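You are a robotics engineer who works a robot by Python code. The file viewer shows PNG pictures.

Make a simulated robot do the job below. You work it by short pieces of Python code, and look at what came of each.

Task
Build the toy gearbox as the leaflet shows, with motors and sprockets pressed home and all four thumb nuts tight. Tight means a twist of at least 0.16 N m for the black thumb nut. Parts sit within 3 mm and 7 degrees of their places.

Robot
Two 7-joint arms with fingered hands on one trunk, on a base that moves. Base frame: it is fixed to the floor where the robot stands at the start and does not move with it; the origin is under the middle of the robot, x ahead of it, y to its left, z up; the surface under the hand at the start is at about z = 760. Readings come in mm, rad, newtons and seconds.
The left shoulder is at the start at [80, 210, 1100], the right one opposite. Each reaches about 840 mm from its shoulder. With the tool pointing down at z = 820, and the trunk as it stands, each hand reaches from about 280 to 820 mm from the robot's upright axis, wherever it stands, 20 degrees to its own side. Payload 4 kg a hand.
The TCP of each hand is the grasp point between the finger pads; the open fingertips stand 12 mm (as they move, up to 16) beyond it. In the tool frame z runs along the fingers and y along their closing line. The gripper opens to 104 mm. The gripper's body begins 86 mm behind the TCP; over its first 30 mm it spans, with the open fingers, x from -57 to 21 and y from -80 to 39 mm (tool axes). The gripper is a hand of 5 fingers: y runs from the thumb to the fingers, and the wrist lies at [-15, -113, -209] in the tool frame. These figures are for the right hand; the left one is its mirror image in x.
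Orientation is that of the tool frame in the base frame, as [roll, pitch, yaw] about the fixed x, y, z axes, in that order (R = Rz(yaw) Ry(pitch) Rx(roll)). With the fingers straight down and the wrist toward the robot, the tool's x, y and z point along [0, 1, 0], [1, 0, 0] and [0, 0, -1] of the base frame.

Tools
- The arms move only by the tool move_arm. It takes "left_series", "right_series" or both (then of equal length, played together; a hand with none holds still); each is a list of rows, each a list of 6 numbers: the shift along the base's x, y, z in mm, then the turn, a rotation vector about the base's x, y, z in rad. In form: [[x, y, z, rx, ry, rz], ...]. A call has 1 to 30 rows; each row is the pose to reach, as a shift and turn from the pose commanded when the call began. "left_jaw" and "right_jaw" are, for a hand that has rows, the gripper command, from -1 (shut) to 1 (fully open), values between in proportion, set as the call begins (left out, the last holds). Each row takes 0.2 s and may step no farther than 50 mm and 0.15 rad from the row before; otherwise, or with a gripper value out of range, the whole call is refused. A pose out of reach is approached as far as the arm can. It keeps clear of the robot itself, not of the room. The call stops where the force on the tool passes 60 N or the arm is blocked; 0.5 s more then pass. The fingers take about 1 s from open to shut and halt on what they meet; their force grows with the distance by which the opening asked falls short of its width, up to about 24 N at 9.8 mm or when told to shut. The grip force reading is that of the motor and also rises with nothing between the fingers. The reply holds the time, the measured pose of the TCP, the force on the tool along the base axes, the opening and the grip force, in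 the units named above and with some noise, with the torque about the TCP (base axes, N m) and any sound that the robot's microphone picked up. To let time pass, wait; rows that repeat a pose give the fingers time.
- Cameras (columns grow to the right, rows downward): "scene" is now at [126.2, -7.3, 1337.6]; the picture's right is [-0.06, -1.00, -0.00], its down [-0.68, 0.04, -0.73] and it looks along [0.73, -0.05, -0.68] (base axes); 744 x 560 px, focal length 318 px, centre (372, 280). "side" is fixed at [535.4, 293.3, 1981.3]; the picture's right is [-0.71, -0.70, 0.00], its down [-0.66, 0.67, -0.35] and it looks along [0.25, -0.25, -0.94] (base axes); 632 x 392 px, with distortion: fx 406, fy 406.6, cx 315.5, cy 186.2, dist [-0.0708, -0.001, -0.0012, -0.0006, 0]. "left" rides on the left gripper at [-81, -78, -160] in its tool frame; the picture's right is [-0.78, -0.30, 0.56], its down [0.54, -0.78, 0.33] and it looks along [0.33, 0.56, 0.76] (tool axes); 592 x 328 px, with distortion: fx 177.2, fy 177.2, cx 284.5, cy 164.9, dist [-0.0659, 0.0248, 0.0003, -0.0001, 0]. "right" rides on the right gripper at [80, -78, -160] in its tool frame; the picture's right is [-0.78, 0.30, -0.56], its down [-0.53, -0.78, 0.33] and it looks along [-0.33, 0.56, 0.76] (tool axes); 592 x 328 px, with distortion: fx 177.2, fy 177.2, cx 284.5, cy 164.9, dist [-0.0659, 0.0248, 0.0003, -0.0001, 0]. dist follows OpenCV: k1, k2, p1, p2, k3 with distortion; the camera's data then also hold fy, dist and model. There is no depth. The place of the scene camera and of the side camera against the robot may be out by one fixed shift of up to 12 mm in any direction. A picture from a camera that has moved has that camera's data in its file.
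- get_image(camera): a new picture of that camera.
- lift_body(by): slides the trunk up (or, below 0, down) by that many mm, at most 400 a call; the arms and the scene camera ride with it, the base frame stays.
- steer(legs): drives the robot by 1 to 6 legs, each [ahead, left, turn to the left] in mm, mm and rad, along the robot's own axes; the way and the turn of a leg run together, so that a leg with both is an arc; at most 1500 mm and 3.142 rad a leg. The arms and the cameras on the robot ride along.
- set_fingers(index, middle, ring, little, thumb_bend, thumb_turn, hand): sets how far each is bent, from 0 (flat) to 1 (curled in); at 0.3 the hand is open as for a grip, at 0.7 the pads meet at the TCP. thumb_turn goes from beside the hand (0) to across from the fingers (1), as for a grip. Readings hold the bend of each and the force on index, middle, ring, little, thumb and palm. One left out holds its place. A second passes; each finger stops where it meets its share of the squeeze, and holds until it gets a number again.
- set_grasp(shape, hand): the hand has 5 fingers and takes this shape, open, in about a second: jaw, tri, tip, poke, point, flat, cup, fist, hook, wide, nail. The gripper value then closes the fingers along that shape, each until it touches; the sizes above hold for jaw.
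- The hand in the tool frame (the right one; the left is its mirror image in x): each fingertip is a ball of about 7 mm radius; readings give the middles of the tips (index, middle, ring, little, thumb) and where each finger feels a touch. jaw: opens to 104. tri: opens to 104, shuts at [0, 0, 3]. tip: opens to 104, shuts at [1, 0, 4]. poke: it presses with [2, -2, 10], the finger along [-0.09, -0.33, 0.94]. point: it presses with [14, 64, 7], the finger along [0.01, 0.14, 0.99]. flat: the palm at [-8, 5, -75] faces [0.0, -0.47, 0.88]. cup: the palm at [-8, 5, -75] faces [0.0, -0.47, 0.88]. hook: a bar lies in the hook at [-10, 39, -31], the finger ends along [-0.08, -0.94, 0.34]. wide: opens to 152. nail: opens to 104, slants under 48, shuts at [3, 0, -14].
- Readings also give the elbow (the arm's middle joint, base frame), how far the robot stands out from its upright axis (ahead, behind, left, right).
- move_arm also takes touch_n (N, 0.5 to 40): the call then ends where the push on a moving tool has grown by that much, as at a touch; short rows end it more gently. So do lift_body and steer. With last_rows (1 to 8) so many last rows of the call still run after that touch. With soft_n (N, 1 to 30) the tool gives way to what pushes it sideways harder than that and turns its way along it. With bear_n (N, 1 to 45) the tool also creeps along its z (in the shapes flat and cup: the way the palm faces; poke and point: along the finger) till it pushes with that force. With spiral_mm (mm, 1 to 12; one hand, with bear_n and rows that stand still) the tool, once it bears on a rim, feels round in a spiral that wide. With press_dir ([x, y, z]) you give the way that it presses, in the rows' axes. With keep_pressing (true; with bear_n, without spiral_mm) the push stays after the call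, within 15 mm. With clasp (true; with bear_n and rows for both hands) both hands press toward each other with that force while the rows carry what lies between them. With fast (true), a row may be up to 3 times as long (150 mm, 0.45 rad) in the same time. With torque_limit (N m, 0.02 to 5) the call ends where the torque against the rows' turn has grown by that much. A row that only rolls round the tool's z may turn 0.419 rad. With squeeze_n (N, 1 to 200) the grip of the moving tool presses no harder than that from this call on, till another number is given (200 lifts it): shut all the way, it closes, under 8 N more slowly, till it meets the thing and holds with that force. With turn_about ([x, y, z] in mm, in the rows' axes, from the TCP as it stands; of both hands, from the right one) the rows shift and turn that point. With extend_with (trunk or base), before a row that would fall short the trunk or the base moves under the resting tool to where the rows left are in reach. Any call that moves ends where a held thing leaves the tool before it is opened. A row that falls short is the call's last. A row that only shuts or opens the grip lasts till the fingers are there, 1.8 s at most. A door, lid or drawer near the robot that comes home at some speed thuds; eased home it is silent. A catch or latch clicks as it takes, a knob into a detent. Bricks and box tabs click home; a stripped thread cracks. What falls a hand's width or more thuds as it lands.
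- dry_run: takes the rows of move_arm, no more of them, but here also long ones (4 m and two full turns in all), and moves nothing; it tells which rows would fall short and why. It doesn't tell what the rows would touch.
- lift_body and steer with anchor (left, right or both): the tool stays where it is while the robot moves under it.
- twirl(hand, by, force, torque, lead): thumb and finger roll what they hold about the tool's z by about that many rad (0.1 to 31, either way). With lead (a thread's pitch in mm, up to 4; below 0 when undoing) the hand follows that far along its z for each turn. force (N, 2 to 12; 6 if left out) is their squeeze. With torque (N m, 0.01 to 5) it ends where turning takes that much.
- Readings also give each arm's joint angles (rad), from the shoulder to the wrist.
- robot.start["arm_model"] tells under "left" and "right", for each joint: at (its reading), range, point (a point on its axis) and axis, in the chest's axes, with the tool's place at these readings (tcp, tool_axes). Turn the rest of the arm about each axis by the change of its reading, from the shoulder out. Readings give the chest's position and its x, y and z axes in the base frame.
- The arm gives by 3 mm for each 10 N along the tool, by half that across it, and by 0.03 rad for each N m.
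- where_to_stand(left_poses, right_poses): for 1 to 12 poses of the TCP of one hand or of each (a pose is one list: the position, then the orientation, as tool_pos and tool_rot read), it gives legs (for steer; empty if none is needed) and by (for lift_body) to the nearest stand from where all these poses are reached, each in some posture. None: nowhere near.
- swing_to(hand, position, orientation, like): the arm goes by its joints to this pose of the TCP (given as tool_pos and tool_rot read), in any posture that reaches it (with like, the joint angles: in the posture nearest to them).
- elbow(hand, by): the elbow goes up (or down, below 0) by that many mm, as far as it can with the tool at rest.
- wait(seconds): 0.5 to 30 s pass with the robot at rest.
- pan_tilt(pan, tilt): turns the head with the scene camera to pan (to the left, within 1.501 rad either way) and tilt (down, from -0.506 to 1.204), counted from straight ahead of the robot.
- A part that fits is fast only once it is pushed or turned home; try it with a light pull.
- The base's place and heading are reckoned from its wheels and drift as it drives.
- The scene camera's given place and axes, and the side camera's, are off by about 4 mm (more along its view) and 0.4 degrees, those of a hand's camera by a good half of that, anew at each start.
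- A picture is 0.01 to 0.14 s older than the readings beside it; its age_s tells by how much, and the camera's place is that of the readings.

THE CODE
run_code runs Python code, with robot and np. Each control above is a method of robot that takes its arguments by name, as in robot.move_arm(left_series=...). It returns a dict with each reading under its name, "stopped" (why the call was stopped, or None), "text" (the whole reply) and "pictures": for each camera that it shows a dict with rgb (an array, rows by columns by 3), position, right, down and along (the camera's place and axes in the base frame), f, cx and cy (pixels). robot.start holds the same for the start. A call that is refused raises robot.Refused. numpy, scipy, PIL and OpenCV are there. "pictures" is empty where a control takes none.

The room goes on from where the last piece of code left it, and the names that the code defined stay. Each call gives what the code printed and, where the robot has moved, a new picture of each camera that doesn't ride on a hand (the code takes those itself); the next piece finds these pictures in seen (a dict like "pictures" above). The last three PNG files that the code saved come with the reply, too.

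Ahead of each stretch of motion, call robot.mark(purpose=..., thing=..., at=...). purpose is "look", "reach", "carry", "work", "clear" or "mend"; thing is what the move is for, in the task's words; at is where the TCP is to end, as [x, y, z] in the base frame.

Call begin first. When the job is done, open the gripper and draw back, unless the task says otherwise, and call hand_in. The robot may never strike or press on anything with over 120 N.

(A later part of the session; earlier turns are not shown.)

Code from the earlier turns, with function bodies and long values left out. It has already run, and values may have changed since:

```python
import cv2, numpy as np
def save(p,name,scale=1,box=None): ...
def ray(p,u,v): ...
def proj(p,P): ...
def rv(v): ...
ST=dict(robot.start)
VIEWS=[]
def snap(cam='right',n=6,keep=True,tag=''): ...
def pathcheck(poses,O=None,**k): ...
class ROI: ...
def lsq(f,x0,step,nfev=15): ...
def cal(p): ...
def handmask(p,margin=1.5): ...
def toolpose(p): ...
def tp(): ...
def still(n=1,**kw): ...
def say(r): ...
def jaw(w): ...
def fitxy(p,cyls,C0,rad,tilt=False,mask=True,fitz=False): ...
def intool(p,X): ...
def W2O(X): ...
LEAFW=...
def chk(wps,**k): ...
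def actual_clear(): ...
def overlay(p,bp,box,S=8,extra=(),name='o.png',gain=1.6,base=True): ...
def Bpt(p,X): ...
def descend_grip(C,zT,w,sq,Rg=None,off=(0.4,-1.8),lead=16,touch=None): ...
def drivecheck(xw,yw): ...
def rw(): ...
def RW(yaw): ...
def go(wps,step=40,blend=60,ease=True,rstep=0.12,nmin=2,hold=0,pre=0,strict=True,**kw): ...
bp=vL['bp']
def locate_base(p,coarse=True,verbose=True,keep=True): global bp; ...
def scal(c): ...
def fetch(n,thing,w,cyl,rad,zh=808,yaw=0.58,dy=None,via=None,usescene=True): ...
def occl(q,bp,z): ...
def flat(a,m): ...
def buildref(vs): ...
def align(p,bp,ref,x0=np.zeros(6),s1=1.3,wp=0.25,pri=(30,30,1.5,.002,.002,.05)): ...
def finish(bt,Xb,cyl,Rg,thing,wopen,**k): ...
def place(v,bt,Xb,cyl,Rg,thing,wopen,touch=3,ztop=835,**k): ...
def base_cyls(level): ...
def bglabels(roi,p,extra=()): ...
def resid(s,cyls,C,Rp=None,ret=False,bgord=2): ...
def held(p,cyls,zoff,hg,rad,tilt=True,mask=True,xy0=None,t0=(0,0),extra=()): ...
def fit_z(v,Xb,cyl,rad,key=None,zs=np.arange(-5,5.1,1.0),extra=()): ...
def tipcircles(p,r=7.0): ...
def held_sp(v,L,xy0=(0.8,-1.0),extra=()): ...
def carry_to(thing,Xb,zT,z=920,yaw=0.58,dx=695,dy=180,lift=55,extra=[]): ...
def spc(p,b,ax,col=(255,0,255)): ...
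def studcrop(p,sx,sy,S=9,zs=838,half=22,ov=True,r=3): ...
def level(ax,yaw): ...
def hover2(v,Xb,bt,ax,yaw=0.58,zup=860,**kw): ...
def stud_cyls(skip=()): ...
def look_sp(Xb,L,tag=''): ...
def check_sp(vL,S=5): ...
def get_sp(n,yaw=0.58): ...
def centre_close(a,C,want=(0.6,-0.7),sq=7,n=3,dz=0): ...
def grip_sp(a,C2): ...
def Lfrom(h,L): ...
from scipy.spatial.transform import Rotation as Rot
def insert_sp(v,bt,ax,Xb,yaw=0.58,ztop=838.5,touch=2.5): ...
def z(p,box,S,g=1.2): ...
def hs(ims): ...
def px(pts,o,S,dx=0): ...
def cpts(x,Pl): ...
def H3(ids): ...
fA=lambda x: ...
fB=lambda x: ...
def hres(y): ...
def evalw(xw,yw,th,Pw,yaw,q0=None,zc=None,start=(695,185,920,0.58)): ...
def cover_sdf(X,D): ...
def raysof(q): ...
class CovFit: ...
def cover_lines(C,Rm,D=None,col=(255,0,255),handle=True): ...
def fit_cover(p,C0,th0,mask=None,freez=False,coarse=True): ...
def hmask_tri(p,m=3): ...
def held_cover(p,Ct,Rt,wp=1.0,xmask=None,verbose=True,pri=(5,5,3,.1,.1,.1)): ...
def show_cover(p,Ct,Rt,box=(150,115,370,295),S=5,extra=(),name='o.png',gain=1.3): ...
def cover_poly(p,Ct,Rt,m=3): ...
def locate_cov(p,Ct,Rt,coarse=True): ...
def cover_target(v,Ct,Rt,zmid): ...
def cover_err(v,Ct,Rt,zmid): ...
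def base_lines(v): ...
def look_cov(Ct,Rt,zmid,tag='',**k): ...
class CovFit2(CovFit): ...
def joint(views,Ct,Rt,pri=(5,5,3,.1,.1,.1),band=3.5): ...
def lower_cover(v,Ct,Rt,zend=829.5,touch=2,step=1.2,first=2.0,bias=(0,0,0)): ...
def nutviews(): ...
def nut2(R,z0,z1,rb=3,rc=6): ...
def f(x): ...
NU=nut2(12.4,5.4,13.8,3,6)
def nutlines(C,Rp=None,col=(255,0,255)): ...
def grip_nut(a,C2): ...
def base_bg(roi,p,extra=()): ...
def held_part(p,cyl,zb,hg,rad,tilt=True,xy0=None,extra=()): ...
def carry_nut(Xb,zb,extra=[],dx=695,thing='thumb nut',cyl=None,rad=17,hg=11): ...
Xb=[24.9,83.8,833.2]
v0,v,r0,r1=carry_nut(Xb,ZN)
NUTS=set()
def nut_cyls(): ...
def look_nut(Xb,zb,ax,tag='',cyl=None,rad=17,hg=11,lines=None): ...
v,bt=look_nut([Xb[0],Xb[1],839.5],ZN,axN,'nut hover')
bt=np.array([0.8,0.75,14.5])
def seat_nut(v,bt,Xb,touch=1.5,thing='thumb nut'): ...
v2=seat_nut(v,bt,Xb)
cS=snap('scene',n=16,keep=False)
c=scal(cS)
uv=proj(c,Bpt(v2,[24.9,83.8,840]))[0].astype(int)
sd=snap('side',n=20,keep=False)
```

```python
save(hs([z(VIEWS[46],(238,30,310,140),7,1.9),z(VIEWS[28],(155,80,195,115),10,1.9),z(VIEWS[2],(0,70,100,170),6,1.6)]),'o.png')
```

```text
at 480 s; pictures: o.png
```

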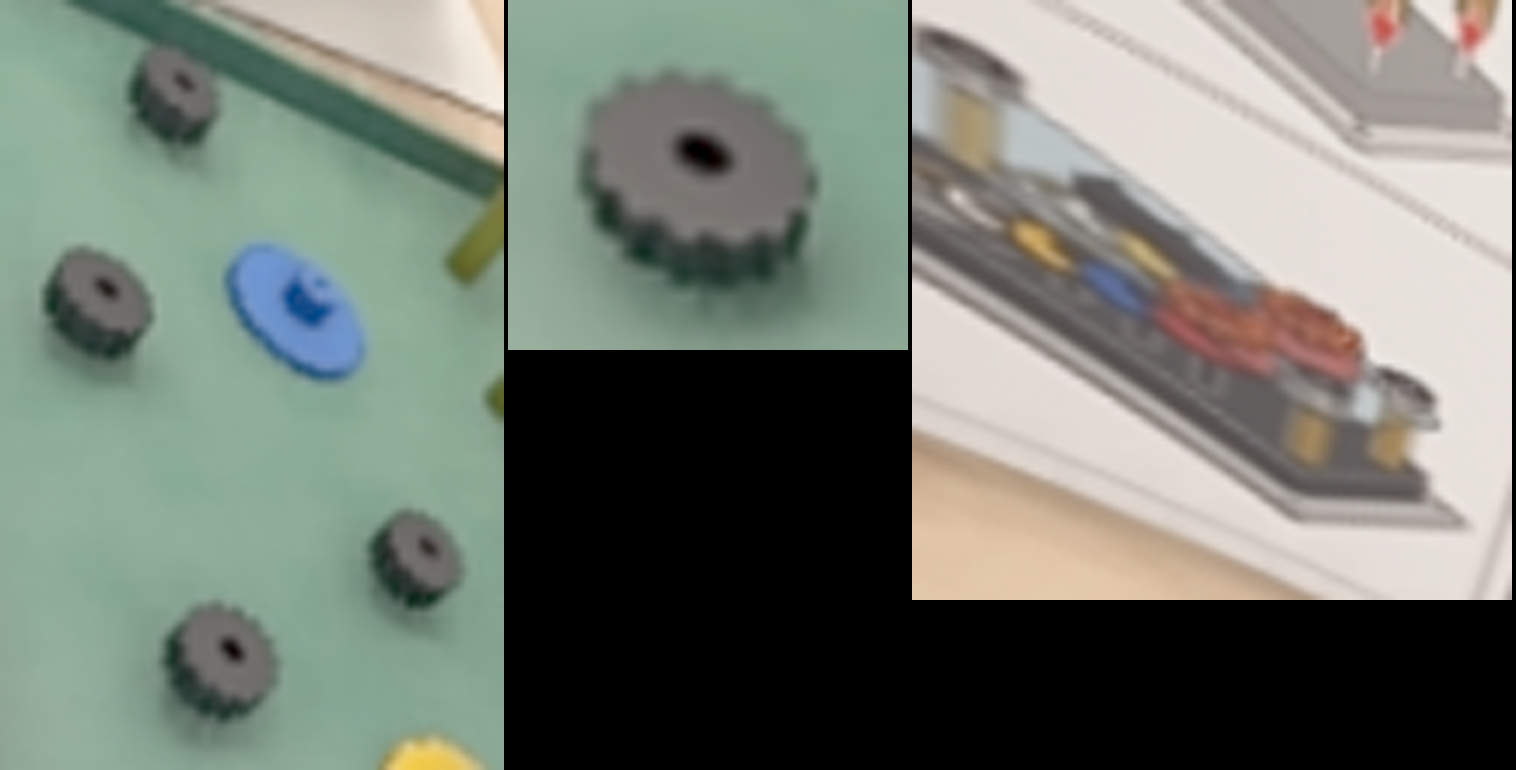

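```python
P,R=tp();robot.mark(purpose='work',thing='thumb nut',at=list(P-[0,0,2]))
r=robot.twirl(hand='right',by=6.3,force=6,lead=1.0,torque=0.08);say(r);print(r['text'][-700:]);print(ST['right_fingertips'][0],ST['right_fingertips'][4],ST['right_touch'])
def nut_height(p,Xb,z0=835):
    X=Bpt(p,[Xb[0],Xb[1],z0]);roi=ROI(cal(p),X+[0,0,10],17,mask=handmask(p,0.5));base_bg(roi,p,nut_cyls())
    x,e=lsq(lambda x:roi.resid(NU,X+[0,0,x[0]]),[0.],.4,20);print('nut bottom z if on axis',round(z0+x[0],2),round(e,1))
    x2,e2=lsq(lambda y:roi.resid(NU,X+[y[0],y[1],x[0]]),[0.,0.],.3,20);print(' free xy',x2,round(e2,1));return X+[0,0,x[0]]
v3=snap(n=12,tag='twirl1');locate_base(v3,False);nut_height(v2,Xb);X=nut_height(v3,Xb)
save(hs([z(v2,(245,175,305,235),8,2),z(v3,(245,175,305,235),8,2),overlay(v3,bp,(245,175,305,235),8,nutlines(X)+tipcircles(v3),name=None,base=False,gain=2)]),'o.png')
```

```text
t=498.3 P=[909.96 661.02 849.29] tilt=[0.023, 0.009] yaw=0.658 F=[-0.8, 0.2, -0.6] Tq=[-0.01, 0.01, -0.02] w=26.4 ff=[0.0, 0.0, 0.0, 0.0, 0.0, 0.1] el=[696.5, 350.9, 1216.6] q=[0.74, 1.25, -2.03, 0.8, 1.14, -0.43, 0.72]  fingers rolled: 6.353 | strokes: 9
th: 26.4
right_grip_force: 0.1
right_shape: tip
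right_bend: [0.59, 0.96, 0.97, 0.99, 0.62, 1.0]
right_finger forces: [0.0, 0.0, 0.0, 0.0, 0.0, 0.1]
right_fingertips: [[3.9, 20.8, 3.9], [-8.4, -2.9, -51.1], [-25.1, -6.9, -58.9], [-37.3, -6.6, -65.0], [-5.0, -20.8, 2.9]]
right_joint angles: [0.74, 1.253, -2.032, 0.805, 1.141, -0.426, 0.721]
right_elbow: [696.5, 350.9, 1216.6]
trunk travel left (down, up): [-677.0, 163.0]
robot x, y, heading: [197.8, 413.8, 0.857]
stands out: [701.0, 270.0, 717.0, 483.0]
chest position: [198.4, 414.4, 1299.9]
chest axes: [[0.6518, 0.7584, -0.0023], [-0.7584, 0.6518, 0.0001], [0.0016, 0.0017, 1.0]]
head pan, tilt: [-0.063, 0.749]
fingers rolled: 6.353
strokes: 9
[3.9, 20.8, 3.9] [-5.0, -20.8, 2.9] [[0.6, 13.1, 4.0], None, None, None, [-0.3, -10.2, 2.9]]
base: shift [-0.44  2.25] dth 0.0012 dz -0.19 tilt [-0.23 -0.83] corr 0.961
nut bottom z if on axis 836.43 6.7
 free xy [ 0.14 -0.04] 6.7
nut bottom z if on axis 835.25 9.4
 free xy [ 0.22 -0.03] 9.3
at 498 s; pictures: scene, side, o.png
```

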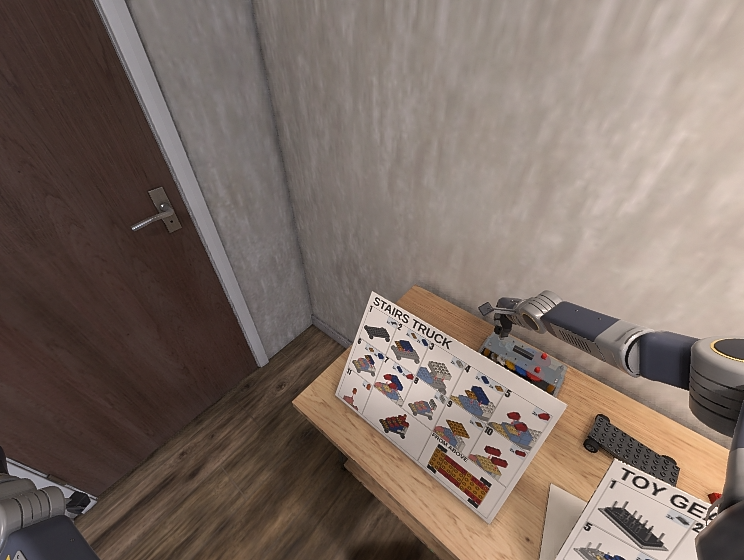

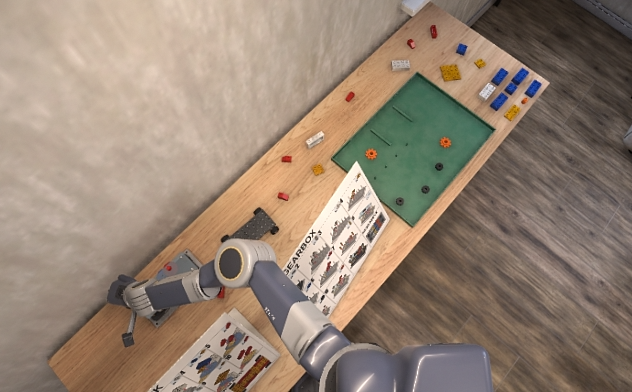

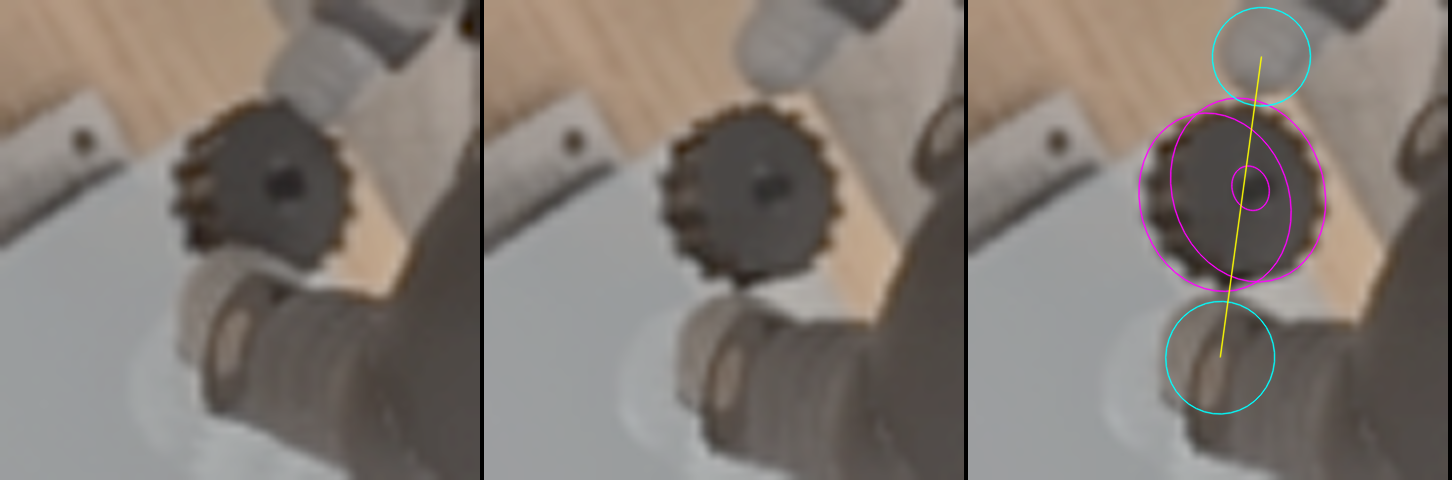

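```python
r=robot.twirl(hand='right',by=24,force=7,lead=1.0,torque=0.22);say(r);print(r['text'][-330:]);print(ST['right_fingertips'][0],ST['right_fingertips'][4])
v4=snap(n=12,tag='twirl2');locate_base(v4,False);X=nut_height(v4,Xb)
save(hs([z(v3,(245,175,305,235),8,2),z(v4,(245,175,305,235),8,2),overlay(v4,bp,(245,175,305,235),8,nutlines(X)+tipcircles(v4),name=None,base=False,gain=2)]),'o.png')
```

```text
t=568.1 P=[912.99 658.77 843.4 ] tilt=[0.021, 0.008] yaw=-0.202 F=[0.8, -0.7, 3.2] Tq=[-0.01, 0.06, 0.01] w=27.9 ff=[0.0, 0.0, 0.0, 0.1, 3.9, 0.1] el=[663.9, 418.6, 1167.9] q=[0.48, 1.1, -1.6, 0.57, 0.59, -1.03, 1.57]  fingers rolled: 14.992 | strokes: 21
7.9]
trunk travel left (down, up): [-676.0, 164.0]
robot x, y, heading: [197.9, 413.8, 0.857]
stands out: [692.0, 270.0, 718.0, 433.0]
chest position: [195.9, 414.8, 1301.5]
chest axes: [[0.6518, 0.7584, -0.002], [-0.7584, 0.6518, -0.0002], [0.0012, 0.0017, 1.0]]
head pan, tilt: [-0.063, 0.749]
fingers rolled: 14.992
strokes: 21
[2.1, 18.0, 3.4] [-3.3, -21.9, 2.0]
base: shift [-1.09 -1.16] dth -0.0018 dz -0.3 tilt [4.62 0.3 ] corr 0.854
nut bottom z if on axis 832.31 8.1
 free xy [0.45 0.23] 7.7
at 568 s; pictures: scene, side, o.png
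```

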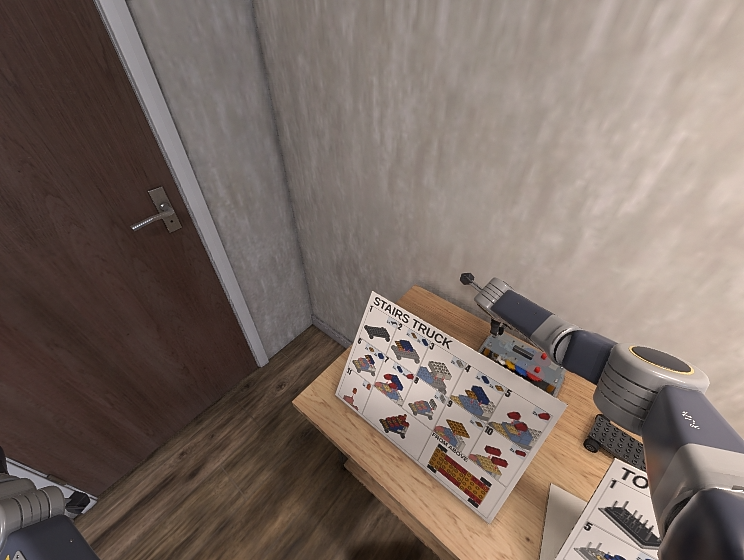

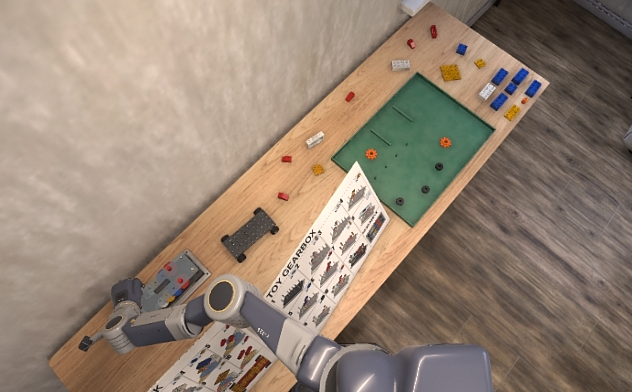

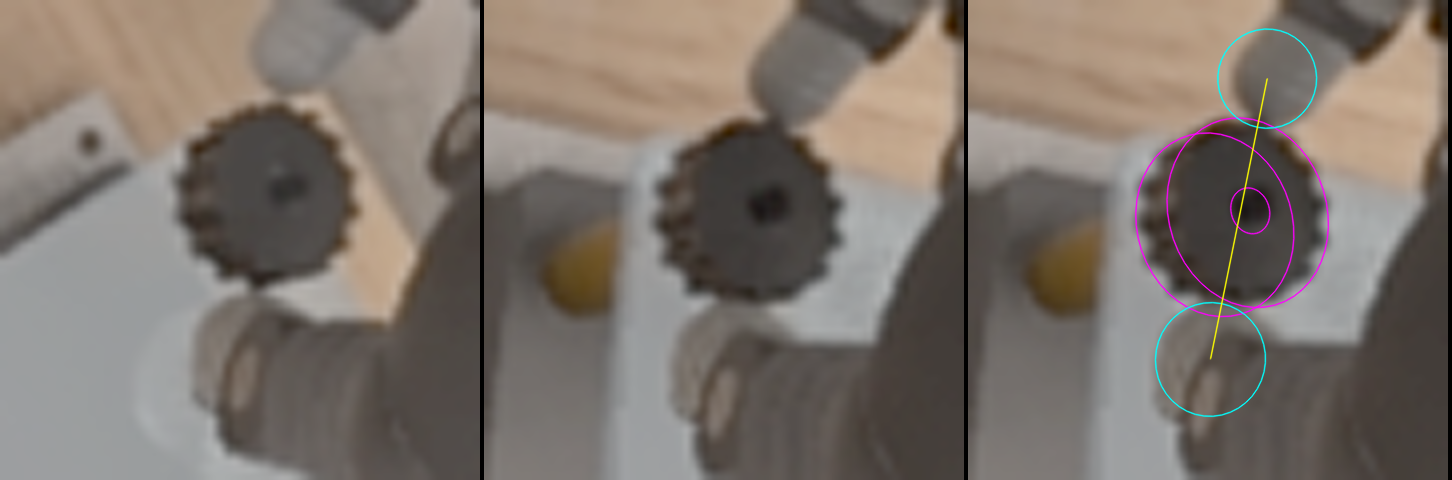

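```python
print(r['text']);print({k:x for k,x in r.items() if not k.startswith(('left_','right_')) and k not in('text','pictures')});print(actual_clear())
```

```text
time: 568.1
left_tool_pos: [-108.8, 1104.0, 946.7]
left_tool_rot: [2.694, -1.175, -3.131]
left_force: [0.2, 0.1, -0.4]
left_mean force: [0.12, 0.07, -0.15]
left_wrist_torque: [-0.01, 0.02, 0.02]
left_gripper_width: 103.7
left_grip_force: 0.0
left_shape: jaw
left_bend: [0.3, 0.3, 0.3, 0.3, 0.3, 0.97]
left_finger forces: [0.0, 0.0, 0.0, 0.0, 0.0, 0.0]
left_fingertips: [[-6.4, 57.7, 3.0], [11.0, 58.9, 3.8], [27.8, 59.2, -1.1], [42.9, 57.1, -18.7], [0.1, -59.0, 2.1]]
left_joint angles: [0.937, 0.094, 0.017, 1.461, -0.904, -0.265, -0.291]
left_elbow: [87.9, 618.1, 1003.6]
right_tool_pos: [913.5, 661.1, 843.5]
right_tool_rot: [3.121, -0.012, 1.371]
right_force: [0.8, -0.7, 3.2]
right_mean force: [0.32, -0.22, 3.46]
right_wrist_torque: [-0.01, 0.06, 0.01]
right_gripper_width: 27.9
right_grip_force: 0.0
right_shape: tip
right_bend: [0.61, 1.0, 1.0, 1.0, 0.58, 1.0]
right_finger forces: [0.0, 0.0, 0.0, 0.1, 3.9, 0.1]
right_fingertips: [[2.1, 18.0, 3.4], [-8.5, -1.9, -59.0], [-24.5, -4.4, -65.7], [-37.2, -5.7, -70.6], [-3.3, -21.9, 2.0]]
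right_touch: [-, -, -, -, [-1.8, -25.2, 10.4]]
right_joint angles: [0.476, 1.103, -1.604, 0.574, 0.593, -1.028, 1.571]
right_elbow: [663.9, 418.6, 1167.9]
trunk travel left (down, up): [-676.0, 164.0]
robot x, y, heading: [197.9, 413.8, 0.857]
stands out: [692.0, 270.0, 718.0, 433.0]
chest position: [195.9, 414.8, 1301.5]
chest axes: [[0.6518, 0.7584, -0.002], [-0.7584, 0.6518, -0.0002], [0.0012, 0.0017, 1.0]]
head pan, tilt: [-0.063, 0.749]
fingers rolled: 14.992
strokes: 21
{'stopped': None, 'time': 568.1, 'trunk travel left (down, up)': [-676.0, 164.0], 'robot x, y, heading': [197.9, 413.8, 0.857], 'stands out': [692.0, 270.0, 718.0, 433.0], 'chest position': [195.9, 414.8, 1301.5], 'chest axes': [[0.6518, 0.7584, -0.002], [-0.7584, 0.6518, -0.0002], [0.0012, 0.0017, 1.0]], 'head pan, tilt': [-0.063, 0.749], 'fingers rolled': 14.992, 'strokes': 21}
{'up': 91, 'fore': 47, 'wr': 60, 'hand': 80, 'cam': 156}
at 568 s; pictures: none, as the robot has not moved
```

```python
def about_nut(v,Xb,yaw,zT,w,off=(0.3,-0.7),lift_first=True,rstep=0.14):
    P,R=tp();Rh=RW(yaw);A=Bpt(v,[Xb[0],Xb[1],zT]);T=A-Rh@np.array([off[0],off[1],0]);wv=Rot.from_matrix(Rh@R.T).as_rotvec();n=max(2,int(np.ceil(np.linalg.norm(wv)/rstep))+1)
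    o0=R.T@(A-P);o0[2]=0;rows=[]
    ss=[0.0]+list(np.linspace(0,1,n+1)[1:]) if lift_first else list(np.linspace(0,1,n+1)[1:])
    for s in ss:
        s=s*s*(3-2*s)*0.3+0.7*s;Rn=rv(wv*s)@R;o=o0*(1-min(1,s*2))+np.array([off[0],off[1],0])*min(1,s*2);Pn=A-Rn@o;rows.append(list(map(float,np.r_[Pn-P,wv*s])))
    print(pathcheck([(P+np.array(x[:3]),rv(x[3:])@R) for x in rows],W2O(LEAFW)))
    return say(robot.move_arm(right_series=rows,right_jaw=jaw(w)))
robot.mark(purpose='work',thing='thumb nut',at=list(Bpt(v4,[Xb[0],Xb[1],847])))
about_nut(v4,Xb,0.7,847.2,32)
v5=snap(n=12,tag='regrip');locate_base(v5,False);X=nut_height(v5,Xb,833);print('nut in tool',intool(v5,X),ST['right_fingertips'][0],ST['right_fingertips'][4])
save(hs([z(v5,(245,175,305,235),8,2),overlay(v5,bp,(245,175,305,235),8,nutlines(X)+tipcircles(v5),name=None,base=False,gain=2)]),'o.png')
```

```text
minclear 48 fore row 0/9; end q [ 0.75  1.1  -1.64  0.68  1.21 -0.53  0.16] elbow [ 673.01  346.23 1168.1 ]
t=570.3 P=[913.13 661.48 848.4 ] tilt=[0.001, -0.002] yaw=0.774 F=[0.1, 0.4, 0.5] Tq=[-0.01, -0.05, 0.0] w=35.0 ff=[0.1, 0.0, 0.0, 0.0, 0.0, 0.0] el=[677.5, 339.3, 1168.5] q=[0.77, 1.11, -1.66, 0.73, 1.17, -0.54, 0.22]  
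base: shift [1.71 0.74] dth 0.0033 dz 0.92 tilt [-0.33 -0.77] corr 0.967
nut bottom z if on axis 832.44 9.2
 free xy [ 0.16 -0.15] 9.0
nut in tool [ 1.4  -1.78 15.07] [0.2, 22.8, 4.3] [1.1, -24.9, 2.9]
at 570 s; pictures: scene, side, o.png
```

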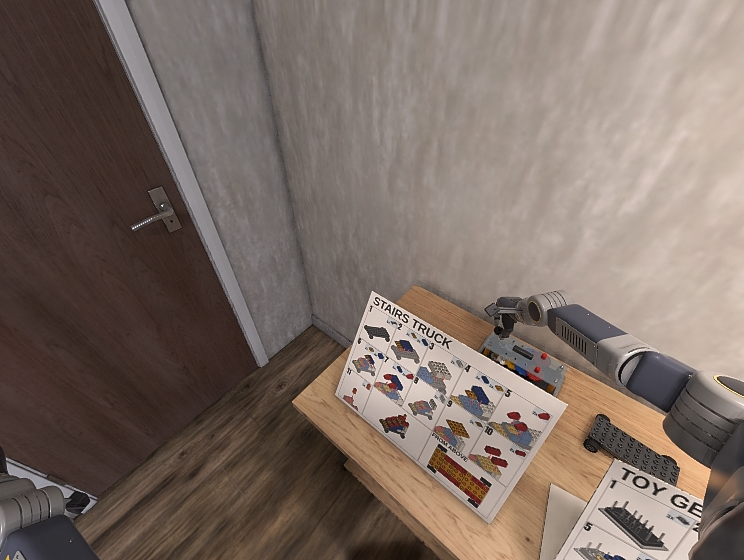

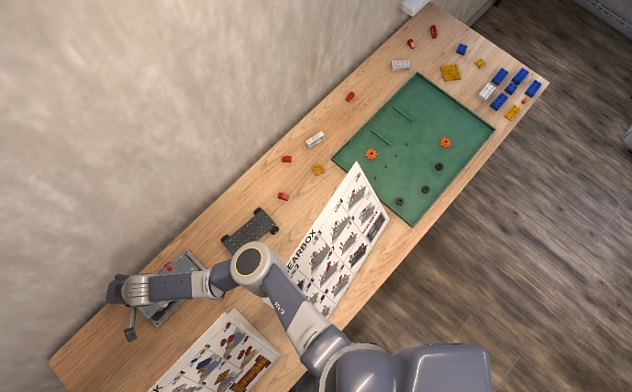

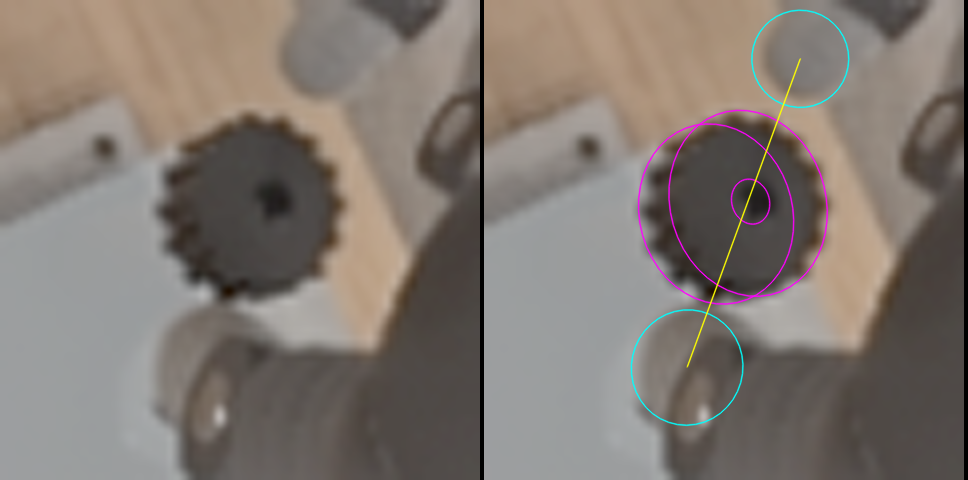

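```python
def firm_grip(v,X,sq=20,zb=13.8):
    t=intool(v,X);P,R=toolpose(v);d=R@np.array([t[0]-0.3,t[1]+0.7,t[2]-zb]);row=list(map(float,np.r_[d,0,0,0]))
    r=say(robot.move_arm(right_series=[row]*6,right_jaw=-1,squeeze_n=sq));print(ST['right_fingertips'][0],ST['right_fingertips'][4],r['right_touch'],r.get('right_mean force'));return r
def wrist_turn(ang=0.8,lim=0.22,step=0.04,lead=1.0):
    P,R=tp();n=int(round(ang/step));ta=R@np.array([0.3,-0.7,0])
    rows=[[0,0,-lead*step*(i+1)/6.283,0,0,-step*(i+1)] for i in range(n)]
    s=pathcheck([(P,rv(x[3:])@R) for x in rows[::3]+rows[-1:]],W2O(LEAFW));print(s);assert float(s.split()[1])>12
    r=say(robot.move_arm(right_series=rows,torque_limit=lim,turn_about=list(map(float,ta))));R1=tp()[1]
    print('turned',np.round(Rot.from_matrix(R1@R.T).as_rotvec(),3).tolist(),ST['right_fingertips'][0],ST['right_fingertips'][4],r['right_touch']);return r
firm_grip(v5,X)
g0=snap(n=8,tag='firm')
r=wrist_turn(0.8,0.22)
g1=snap(n=8,tag='turned')
save(hs([z(p,(245,175,305,235),8,2) for p in (g0,g1)]),'o.png')
```

```text
t=571.9 P=[910.54 661.05 845.98] tilt=[0.0, -0.002] yaw=0.770 F=[0.6, 0.0, -0.4] Tq=[0.0, 0.0, -0.02] w=20.8 ff=[8.6, 0.0, 0.0, 0.1, 8.7, 0.1] el=[678.1, 345.5, 1168.8] q=[0.77, 1.11, -1.66, 0.73, 1.16, -0.53, 0.23]  
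[1.0, 15.8, 3.2] [0.4, -18.0, 2.7] [[-0.5, 11.1, 4.5], None, None, None, [-1.4, -12.9, 3.4]] [0.07, 0.29, 0.26]
minclear 50 fore row 7/8; end q [ 0.53  1.11 -1.65  0.63  0.64 -0.94  1.41] elbow [ 668.77  403.31 1170.49]
t=576.6 P=[910.04 661.17 846.69] tilt=[0.004, 0.003] yaw=0.234 F=[-0.3, 0.6, 0.6] Tq=[0.01, -0.03, 0.23] w=17.7 ff=[19.6, 0.1, 0.0, 0.1, 18.3, 0.1] el=[675.9, 367.8, 1166.6] q=[0.67, 1.1, -1.67, 0.77, 0.65, -0.8, 1.18] STOP:stopped in row 15 (right hand): the torque grew by the amount asked; the commanded pose is now the measured one stopped in row 15 (right hand): the torque grew by the amount asked; the commanded pose is now the measured one
turned [0.005, -0.003, -0.537] [0.9, 14.7, 3.9] [0.6, -17.0, 2.5] [[1.3, 12.2, 4.5], None, None, None, [0.1, -12.0, 1.8]]
at 577 s; pictures: scene, side, o.png
```

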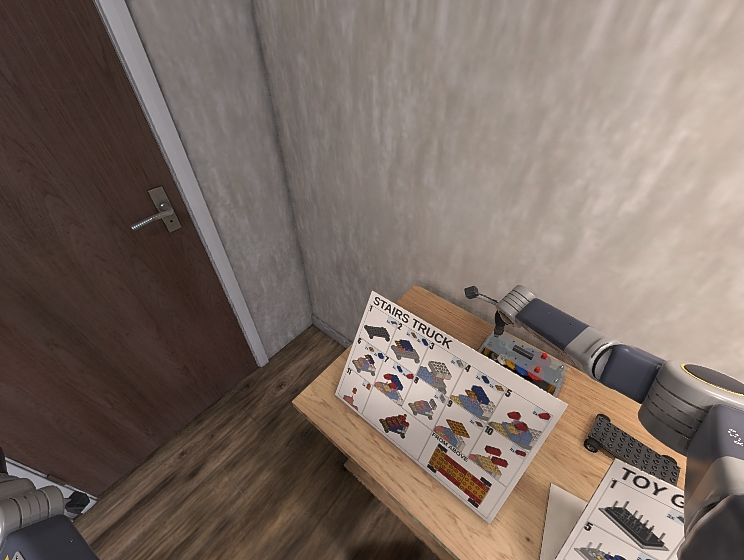

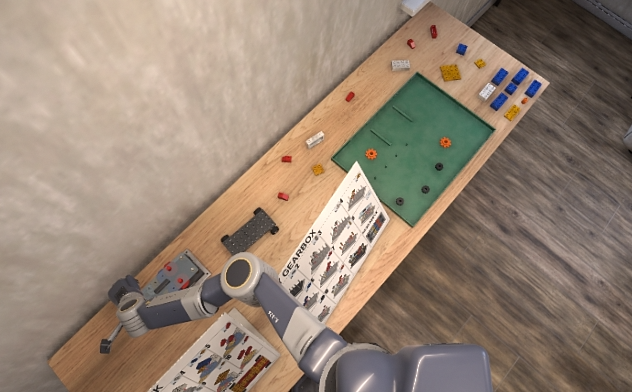

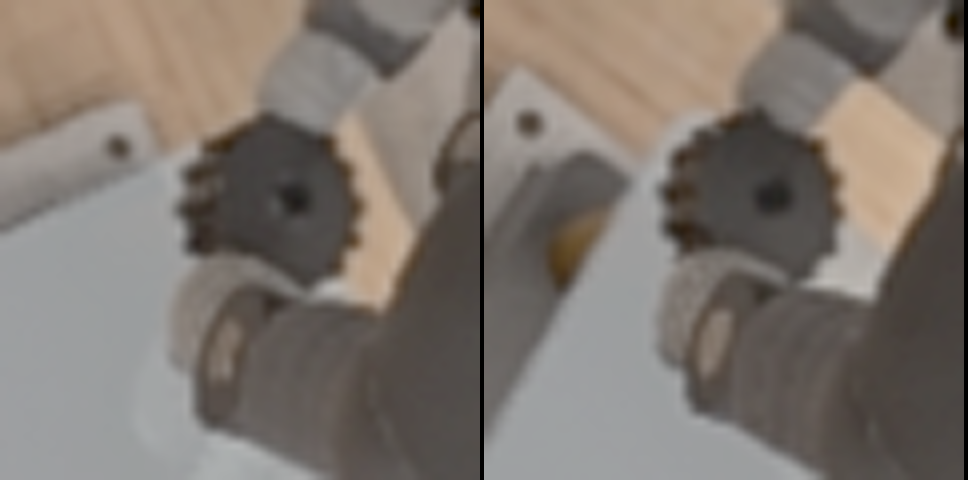

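```python
r=robot.wait(seconds=0.5);print(r['right_wrist_torque'],r['right_finger forces'])
def release2(thing,w=35,lift=35):
    P,R=tp();E=W2O(np.r_[rw()[:2]+[695,185],920]);E[:2]=P[:2]+np.clip(E[:2]-P[:2],-30,30);robot.mark(purpose='clear',thing=thing,at=list(E))
    say(still(1,right_jaw=jaw(w)))
    wps=[(P+[0,0,lift],R),(E,RW(0.58))];print(chk(wps,step=34,blend=18))
    say(go(wps,step=34,blend=18));print(actual_clear())
    v=snap(n=12,tag='left');locate_base(v);return v
vL=release2('thumb nut');NUTS.add((1,1))
uv=proj(cal(vL),Bpt(vL,[0,0,832]))[0].astype(int);u0=max(0,uv[0]-85);v0_=min(max(0,uv[1]-90),328-180)
overlay(vL,bp,(u0,v0_,u0+170,v0_+180),5,nutlines(Bpt(vL,[24.9,83.8,832.5])),base=False,gain=1.5);print(drivecheck(242,-400))
```

```text
[0.06, -0.03, 0.15] [18.2, 0.0, 0.0, 0.0, 14.7, 0.0]
t=578.6 P=[909.67 660.91 845.85] tilt=[0.002, 0.004] yaw=0.228 F=[0.5, -0.2, -0.2] Tq=[0.01, 0.03, 0.0] w=36.6 ff=[0.0, 0.0, 0.0, 0.1, 0.1, 0.0] el=[675.9, 370.3, 1166.6] q=[0.66, 1.11, -1.67, 0.76, 0.65, -0.8, 1.18]  
minclear 58 fore row 0/7; end q [ 0.91  1.23 -1.7   1.11  0.91 -0.75  0.67] elbow [ 688.57  302.07 1202.05]
t=580.5 P=[879.76 652.   921.52] tilt=[0.003, 0.002] yaw=0.657 F=[0.0, 0.5, 0.6] Tq=[0.01, 0.0, 0.01] w=36.4 ff=[0.0, 0.0, 0.0, 0.0, 0.0, 0.0] el=[693.2, 297.8, 1198.3] q=[0.93, 1.22, -1.69, 1.14, 0.89, -0.77, 0.68]  
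{'up': 120, 'fore': 99, 'wr': 92, 'hand': 110, 'cam': 83}
base: shift [-3.09 -1.43] dth -0.003 dz 1.26 tilt [-0.11  0.09] corr 0.951
(np.float64(59.55707469925095), 'cam')
at 580 s; pictures: scene, side, o.png
```

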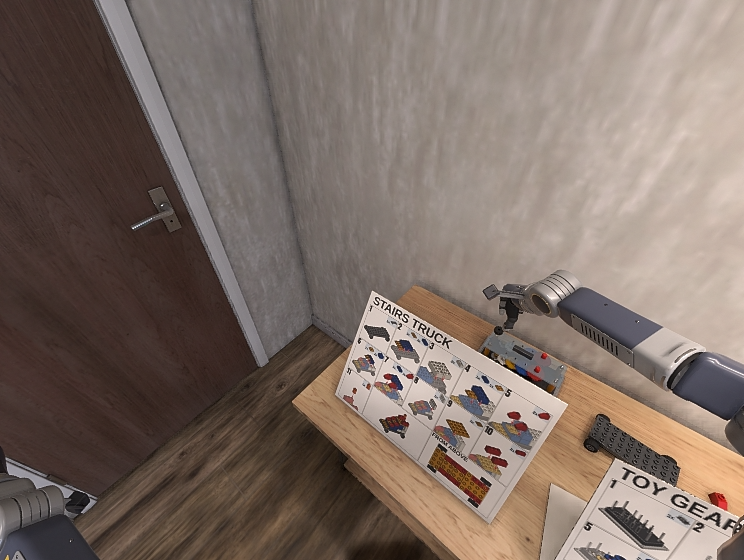

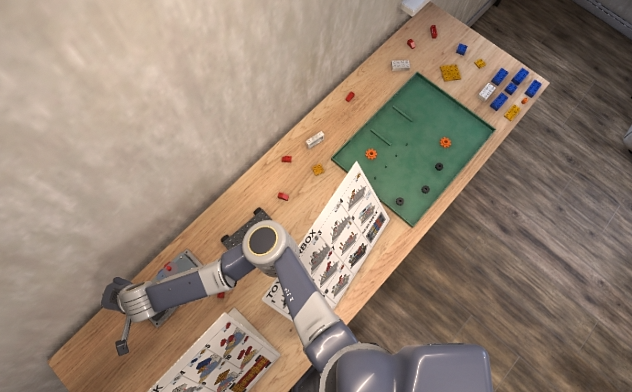

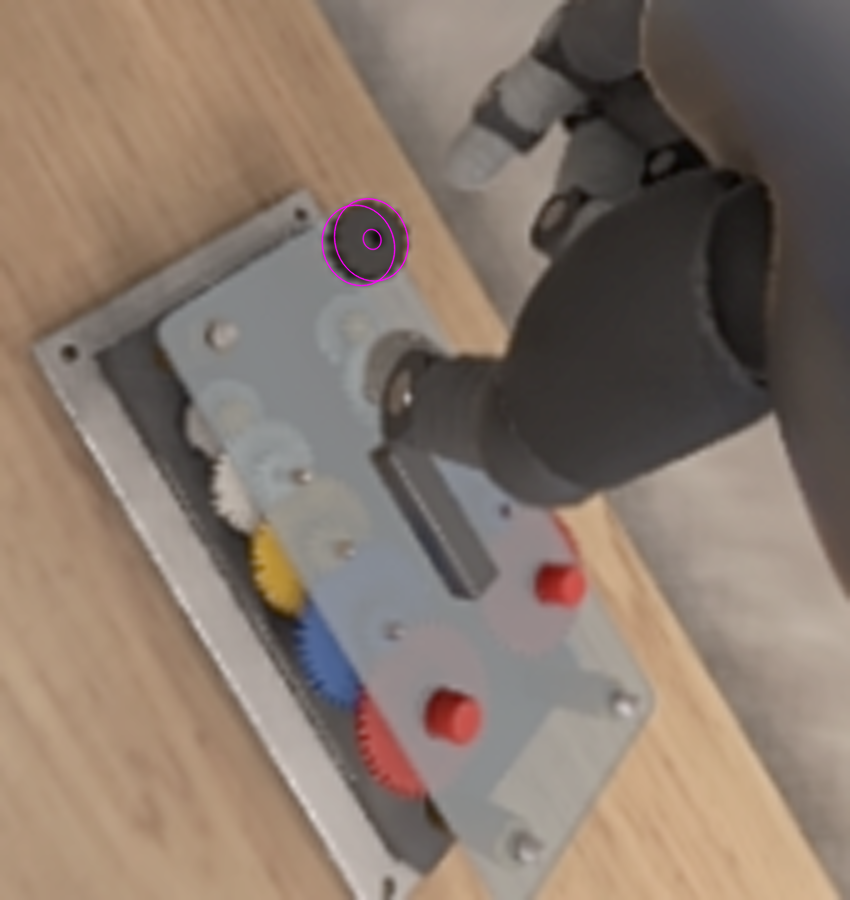

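```python
def get_nut(n,yaw=0.58,**k):
    v,C,it=fetch(n,'thumb nut',35,NU,17,zh=806,yaw=yaw,**k);print(actual_clear())
    a=descend_grip(C,777.2,35,10,off=(0.5,-0.8),lead=16)
    C2,_,e,it2=fitxy(a,NU,C,17);print('in tool',intool(a,C2),e)
    overlay(a,bp,(245,165,320,240),7,tipcircles(a)+nutlines(C2),gain=1.7,base=False);return v,a,C2
v,a,C2=get_nut('n4')
```

```text
drive clearance (np.float64(57.99785771277145), 'cam')
leg [-627.71 -644.04    0.  ] world [ 250.97 -485.51] 0.82 None
t=585.4 P=[ 965.75 -198.55  919.21] tilt=[0.004, -0.0] yaw=0.697 F=[-0.9, -0.2, 0.6] Tq=[0.0, -0.02, -0.04] w=36.4 ff=[0.1, 0.0, 0.0, 0.1, 0.0, 0.0] el=[786.0, -561.9, 1201.8] q=[0.92, 1.22, -1.69, 1.13, 0.9, -0.76, 0.67]  
scene: shift [-0.78  9.22] 7.9
minclear 174 cam row 1/12; end q [ 1.35  0.71 -2.47  1.84 -0.24 -1.21  1.58] elbow [ 683.   -630.82 1083.66]
t=588.7 P=[ 630.86 -290.65  807.9 ] tilt=[0.001, -0.003] yaw=0.657 F=[-0.2, 0.9, -0.7] Tq=[-0.01, 0.02, -0.02] w=36.4 ff=[0.0, 0.1, 0.1, 0.1, 0.0, 0.1] el=[687.5, -633.7, 1082.0] q=[1.33, 0.72, -2.46, 1.86, -0.24, -1.23, 1.58]  
hand: [ 631.6  -288.82  763.7 ] vs expected [ 0.17 -0.31] 4.5
{'up': 565, 'fore': 344, 'wr': 327, 'hand': 237, 'cam': 275}
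t=589.9 P=[ 632.17 -288.7   776.03] tilt=[0.001, 0.0] yaw=0.656 F=[0.4, -0.5, 0.9] Tq=[0.05, -0.04, -0.02] w=36.4 ff=[1.9, 0.0, 0.0, 0.1, 0.0, 0.0] el=[680.4, -623.8, 1073.7] q=[1.32, 0.68, -2.48, 1.74, -0.28, -1.15, 1.63]  
[0.0, 25.9, 4.1] [-0.2, -25.5, 2.6] part in tool [ 0.26 -0.51 12.34]
in tool [-0.05 -0.22 12.34] 4.498675203117906
at 590 s; pictures: scene, side, o.png
```

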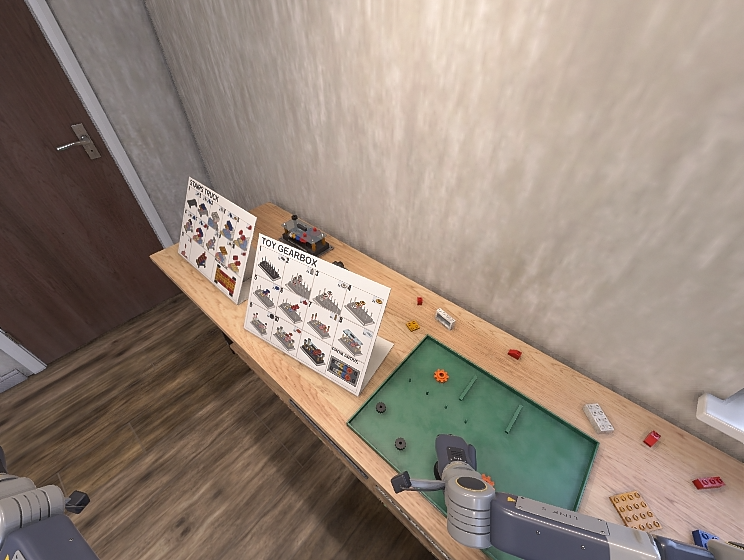

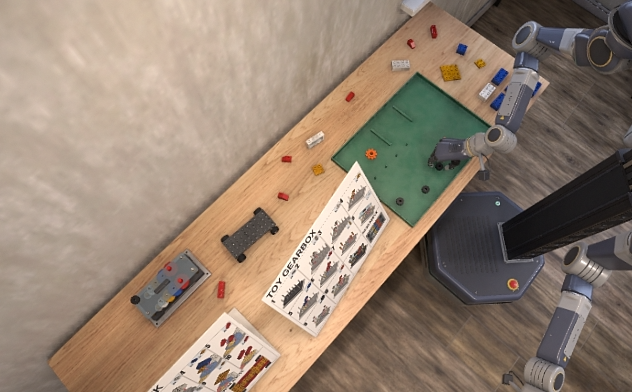

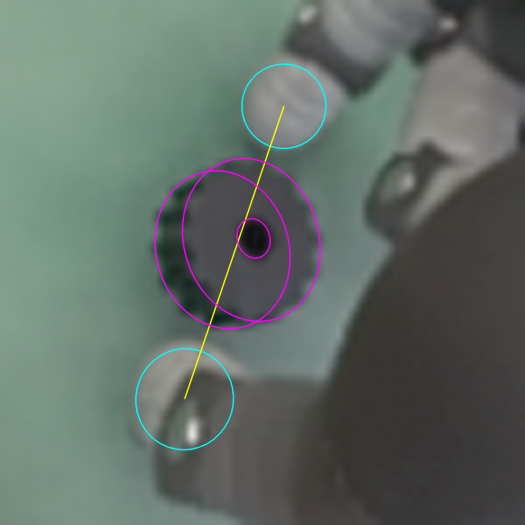

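```python
def grip_nut(a,C2,dz=0):
    h=centre_close(a,C2,want=(0.5,-0.8),sq=7.5,n=4,dz=dz)
    C4,_,e,it=fitxy(h,NU,C2,17);b4=intool(h,C4);print('no tilt',b4,e)
    return h,b4
h,bN=grip_nut(a,C2,dz=1.6);ZN=0.5*(bN[2]+13.8);print(ZN)
assert min(ST['right_finger forces'][0],ST['right_finger forces'][4])>1.5
Xb=[-24.9,-83.8,833.2]
v0,v,r0,r1=carry_nut(Xb,ZN,dx=690)
save(hs([z(p,(258,183,294,219),10,2.2) for p in (a,h,v0,v)]),'h.png')
```

```text
shift [ 0.8  -0.08  1.6 ]
t=591.1 P=[ 632.85 -288.57  776.36] tilt=[-0.007, 0.005] yaw=0.656 F=[-0.4, 0.5, 0.8] Tq=[-0.02, 0.03, 0.0] w=22.2 ff=[6.2, 0.0, 0.0, 0.1, 6.3, 0.1] el=[680.6, -626.9, 1075.7] q=[1.32, 0.68, -2.48, 1.74, -0.27, -1.14, 1.63]  
[-0.1, 14.4, 4.8] [-0.1, -20.4, 3.5] sep 34.8 [[0.1, 10.0, 3.9], None, None, None, [0.6, -13.2, 3.0]]
no tilt [-0.08 -1.65 12.67] 3.2950131491188617
13.233673360245756
minclear 195 cam row 9/12; end q [ 1.01  1.23 -1.77  1.2   0.88 -0.74  0.74] elbow [ 782.47 -581.52 1206.95]
t=594.9 P=[ 962.82 -229.08  917.05] tilt=[0.006, 0.001] yaw=0.657 F=[-0.9, 0.2, -0.1] Tq=[0.02, 0.0, 0.01] w=21.3 ff=[6.8, 0.1, 0.1, 0.0, 6.7, 0.1] el=[780.2, -586.4, 1200.5] q=[1.02, 1.22, -1.73, 1.22, 0.84, -0.77, 0.74]  
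[-0.1, 14.4, 4.8] [-0.7, -19.1, 2.3] [[0.0, 11.6, 3.6], None, None, None, [0.0, -12.9, 2.2]]
held: grip pt [-0.08 -1.15  2.24] tips mid [-0.4  -2.35  3.55] bottom [-1.36 -0.85 13.16] axis tool [0.116, -0.027, -0.993] rms 10.4
drive clearance (np.float64(57.382232034987794), 'cam')
leg [519.6  520.26  -0.04] world [239.41 239.58] 0.781 None
t=599.1 P=[903.29 474.28 917.72] tilt=[0.006, 0.004] yaw=0.620 F=[-0.1, 0.4, -1.0] Tq=[0.02, 0.0, -0.02] w=21.3 ff=[6.8, 0.0, 0.1, 0.0, 6.7, 0.0] el=[708.5, 124.0, 1199.9] q=[1.02, 1.22, -1.73, 1.22, 0.84, -0.77, 0.74]  
[-0.1, 14.4, 4.8] [-0.7, -19.1, 2.3] [[0.1, 11.0, 3.5], None, None, None, [0.0, -12.9, 1.8]]
base: shift [-8.55  7.45] dth 0.0073 dz 1.08 tilt [ 1.19 -1.16] corr 0.973
held: grip pt [-0.23 -0.78  2.25] tips mid [-0.4  -2.35  3.55] bottom [-0.32 -2.2  13.15] axis tool [0.008, 0.13, -0.992] rms 7.2
at 599 s; pictures: scene, side, o.png, h.png
```

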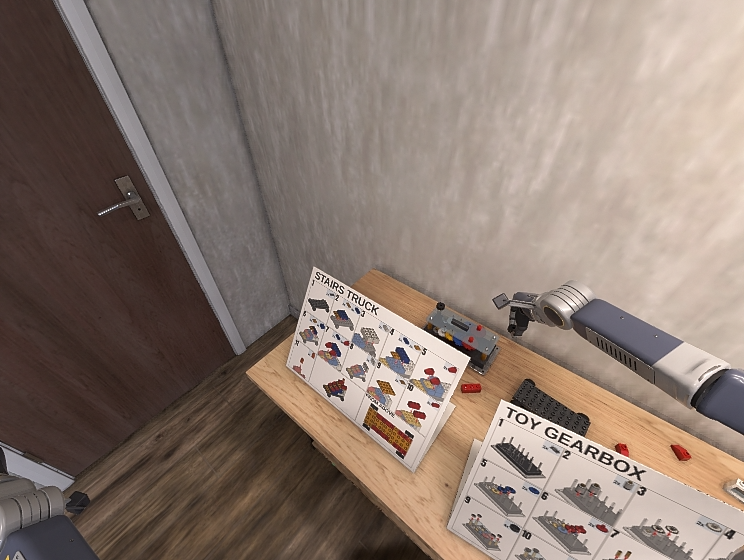

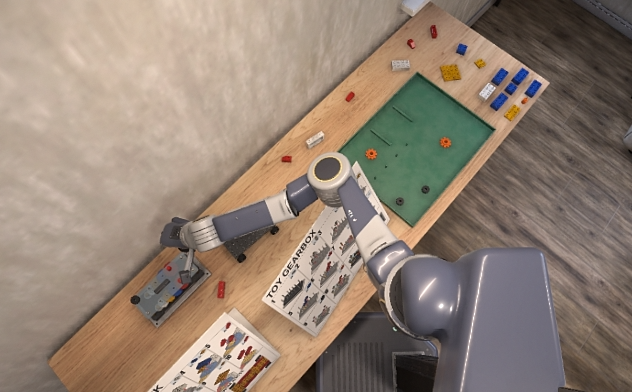

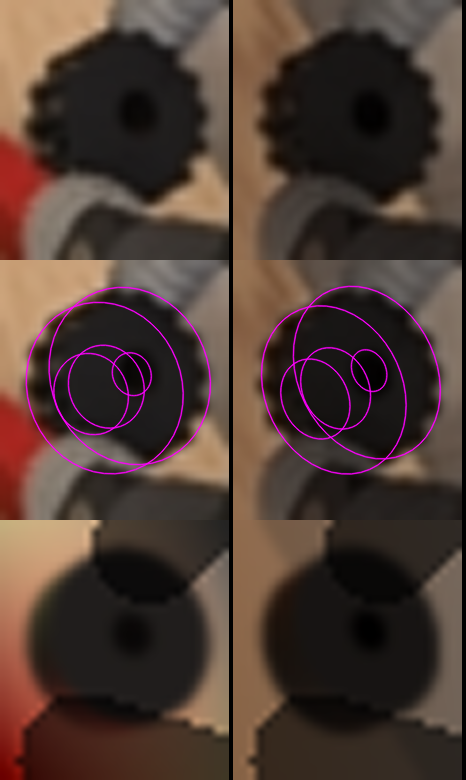

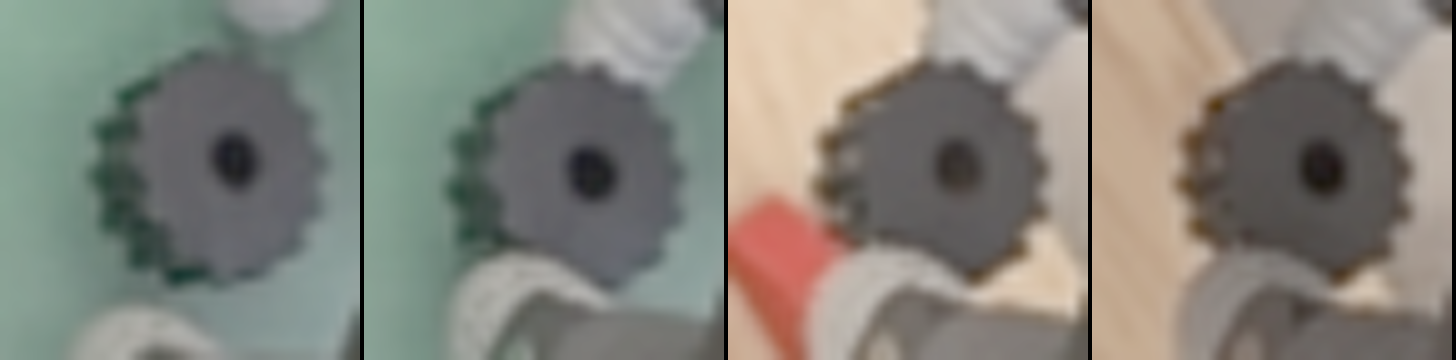

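```python
def bore_tool(p,zb,g0,H=13.8):
    q=cal(p);P,R=toolpose(p);uv=proj(q,P+R@np.array([g0[0],g0[1],zb-H]))[0];I=p['rgb'].astype(float).sum(2)
    for it in range(6):
        u0,v0=int(round(uv[0]))-6,int(round(uv[1]))-6;A=I[v0:v0+13,u0:u0+13];U,V=np.meshgrid(np.arange(u0,u0+13),np.arange(v0,v0+13));rr=np.hypot(U-uv[0],V-uv[1])
        bg=np.median(A[(rr>4)&(rr<6)]);w=np.clip(bg-A-0.15*(bg-A[rr<3].min()),0,None)*(rr<4.3);uv=np.array([(w*U).sum(),(w*V).sum()])/w.sum()
    o=R.T@(np.array(q['position'])-P);d=R.T@ray(q,*uv);X=o+d*(zb-H-o[2])/d[2];return X
for p in (a,h,v0,v): print(bore_tool(p,12.34 if p is a else ZN,[0,-1]))
axN=np.array([0,0.035,-1.]);bt=bore_tool(v,ZN,[0,-1])-axN*13.8;print(bt)
T=Bpt(v,[Xb[0],Xb[1],847]);
for yw in (0.75,0.58,0.3,0.0): print(yw,chk([(T+[0,0,25],RW(0.58)),(T,RW(0.58)),(T+[0,0,0.1],RW(yw))],blend=10))
```

```text
[-0.39 -0.02 -1.46]
[-0.55 -1.29 -0.57]
[-0.43 -0.56 -0.57]
[-0.63 -0.8  -0.57]
[-0.63 -1.28 13.23]
0.75 minclear 50 cam row 5/6; end q [ 0.92  1.11 -1.83  1.07  0.92 -0.55  0.53] elbow [ 701.24  151.97 1174.52]
0.58 minclear 51 cam row 3/5; end q [ 0.9   1.07 -1.77  1.1   0.7  -0.67  0.82] elbow [ 695.79  155.81 1162.59]
0.3 minclear 34 wr row 6/7; end q [ 0.84  1.02 -1.7   1.1   0.49 -0.88  1.17] elbow [ 689.42  172.   1148.56]
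0.0 minclear 17 wr row 8/9; end q [ 0.73  1.   -1.62  1.05  0.41 -1.09  1.45] elbow [ 684.85  199.5  1140.78]
at 599 s; pictures: none, as the robot has not moved
```

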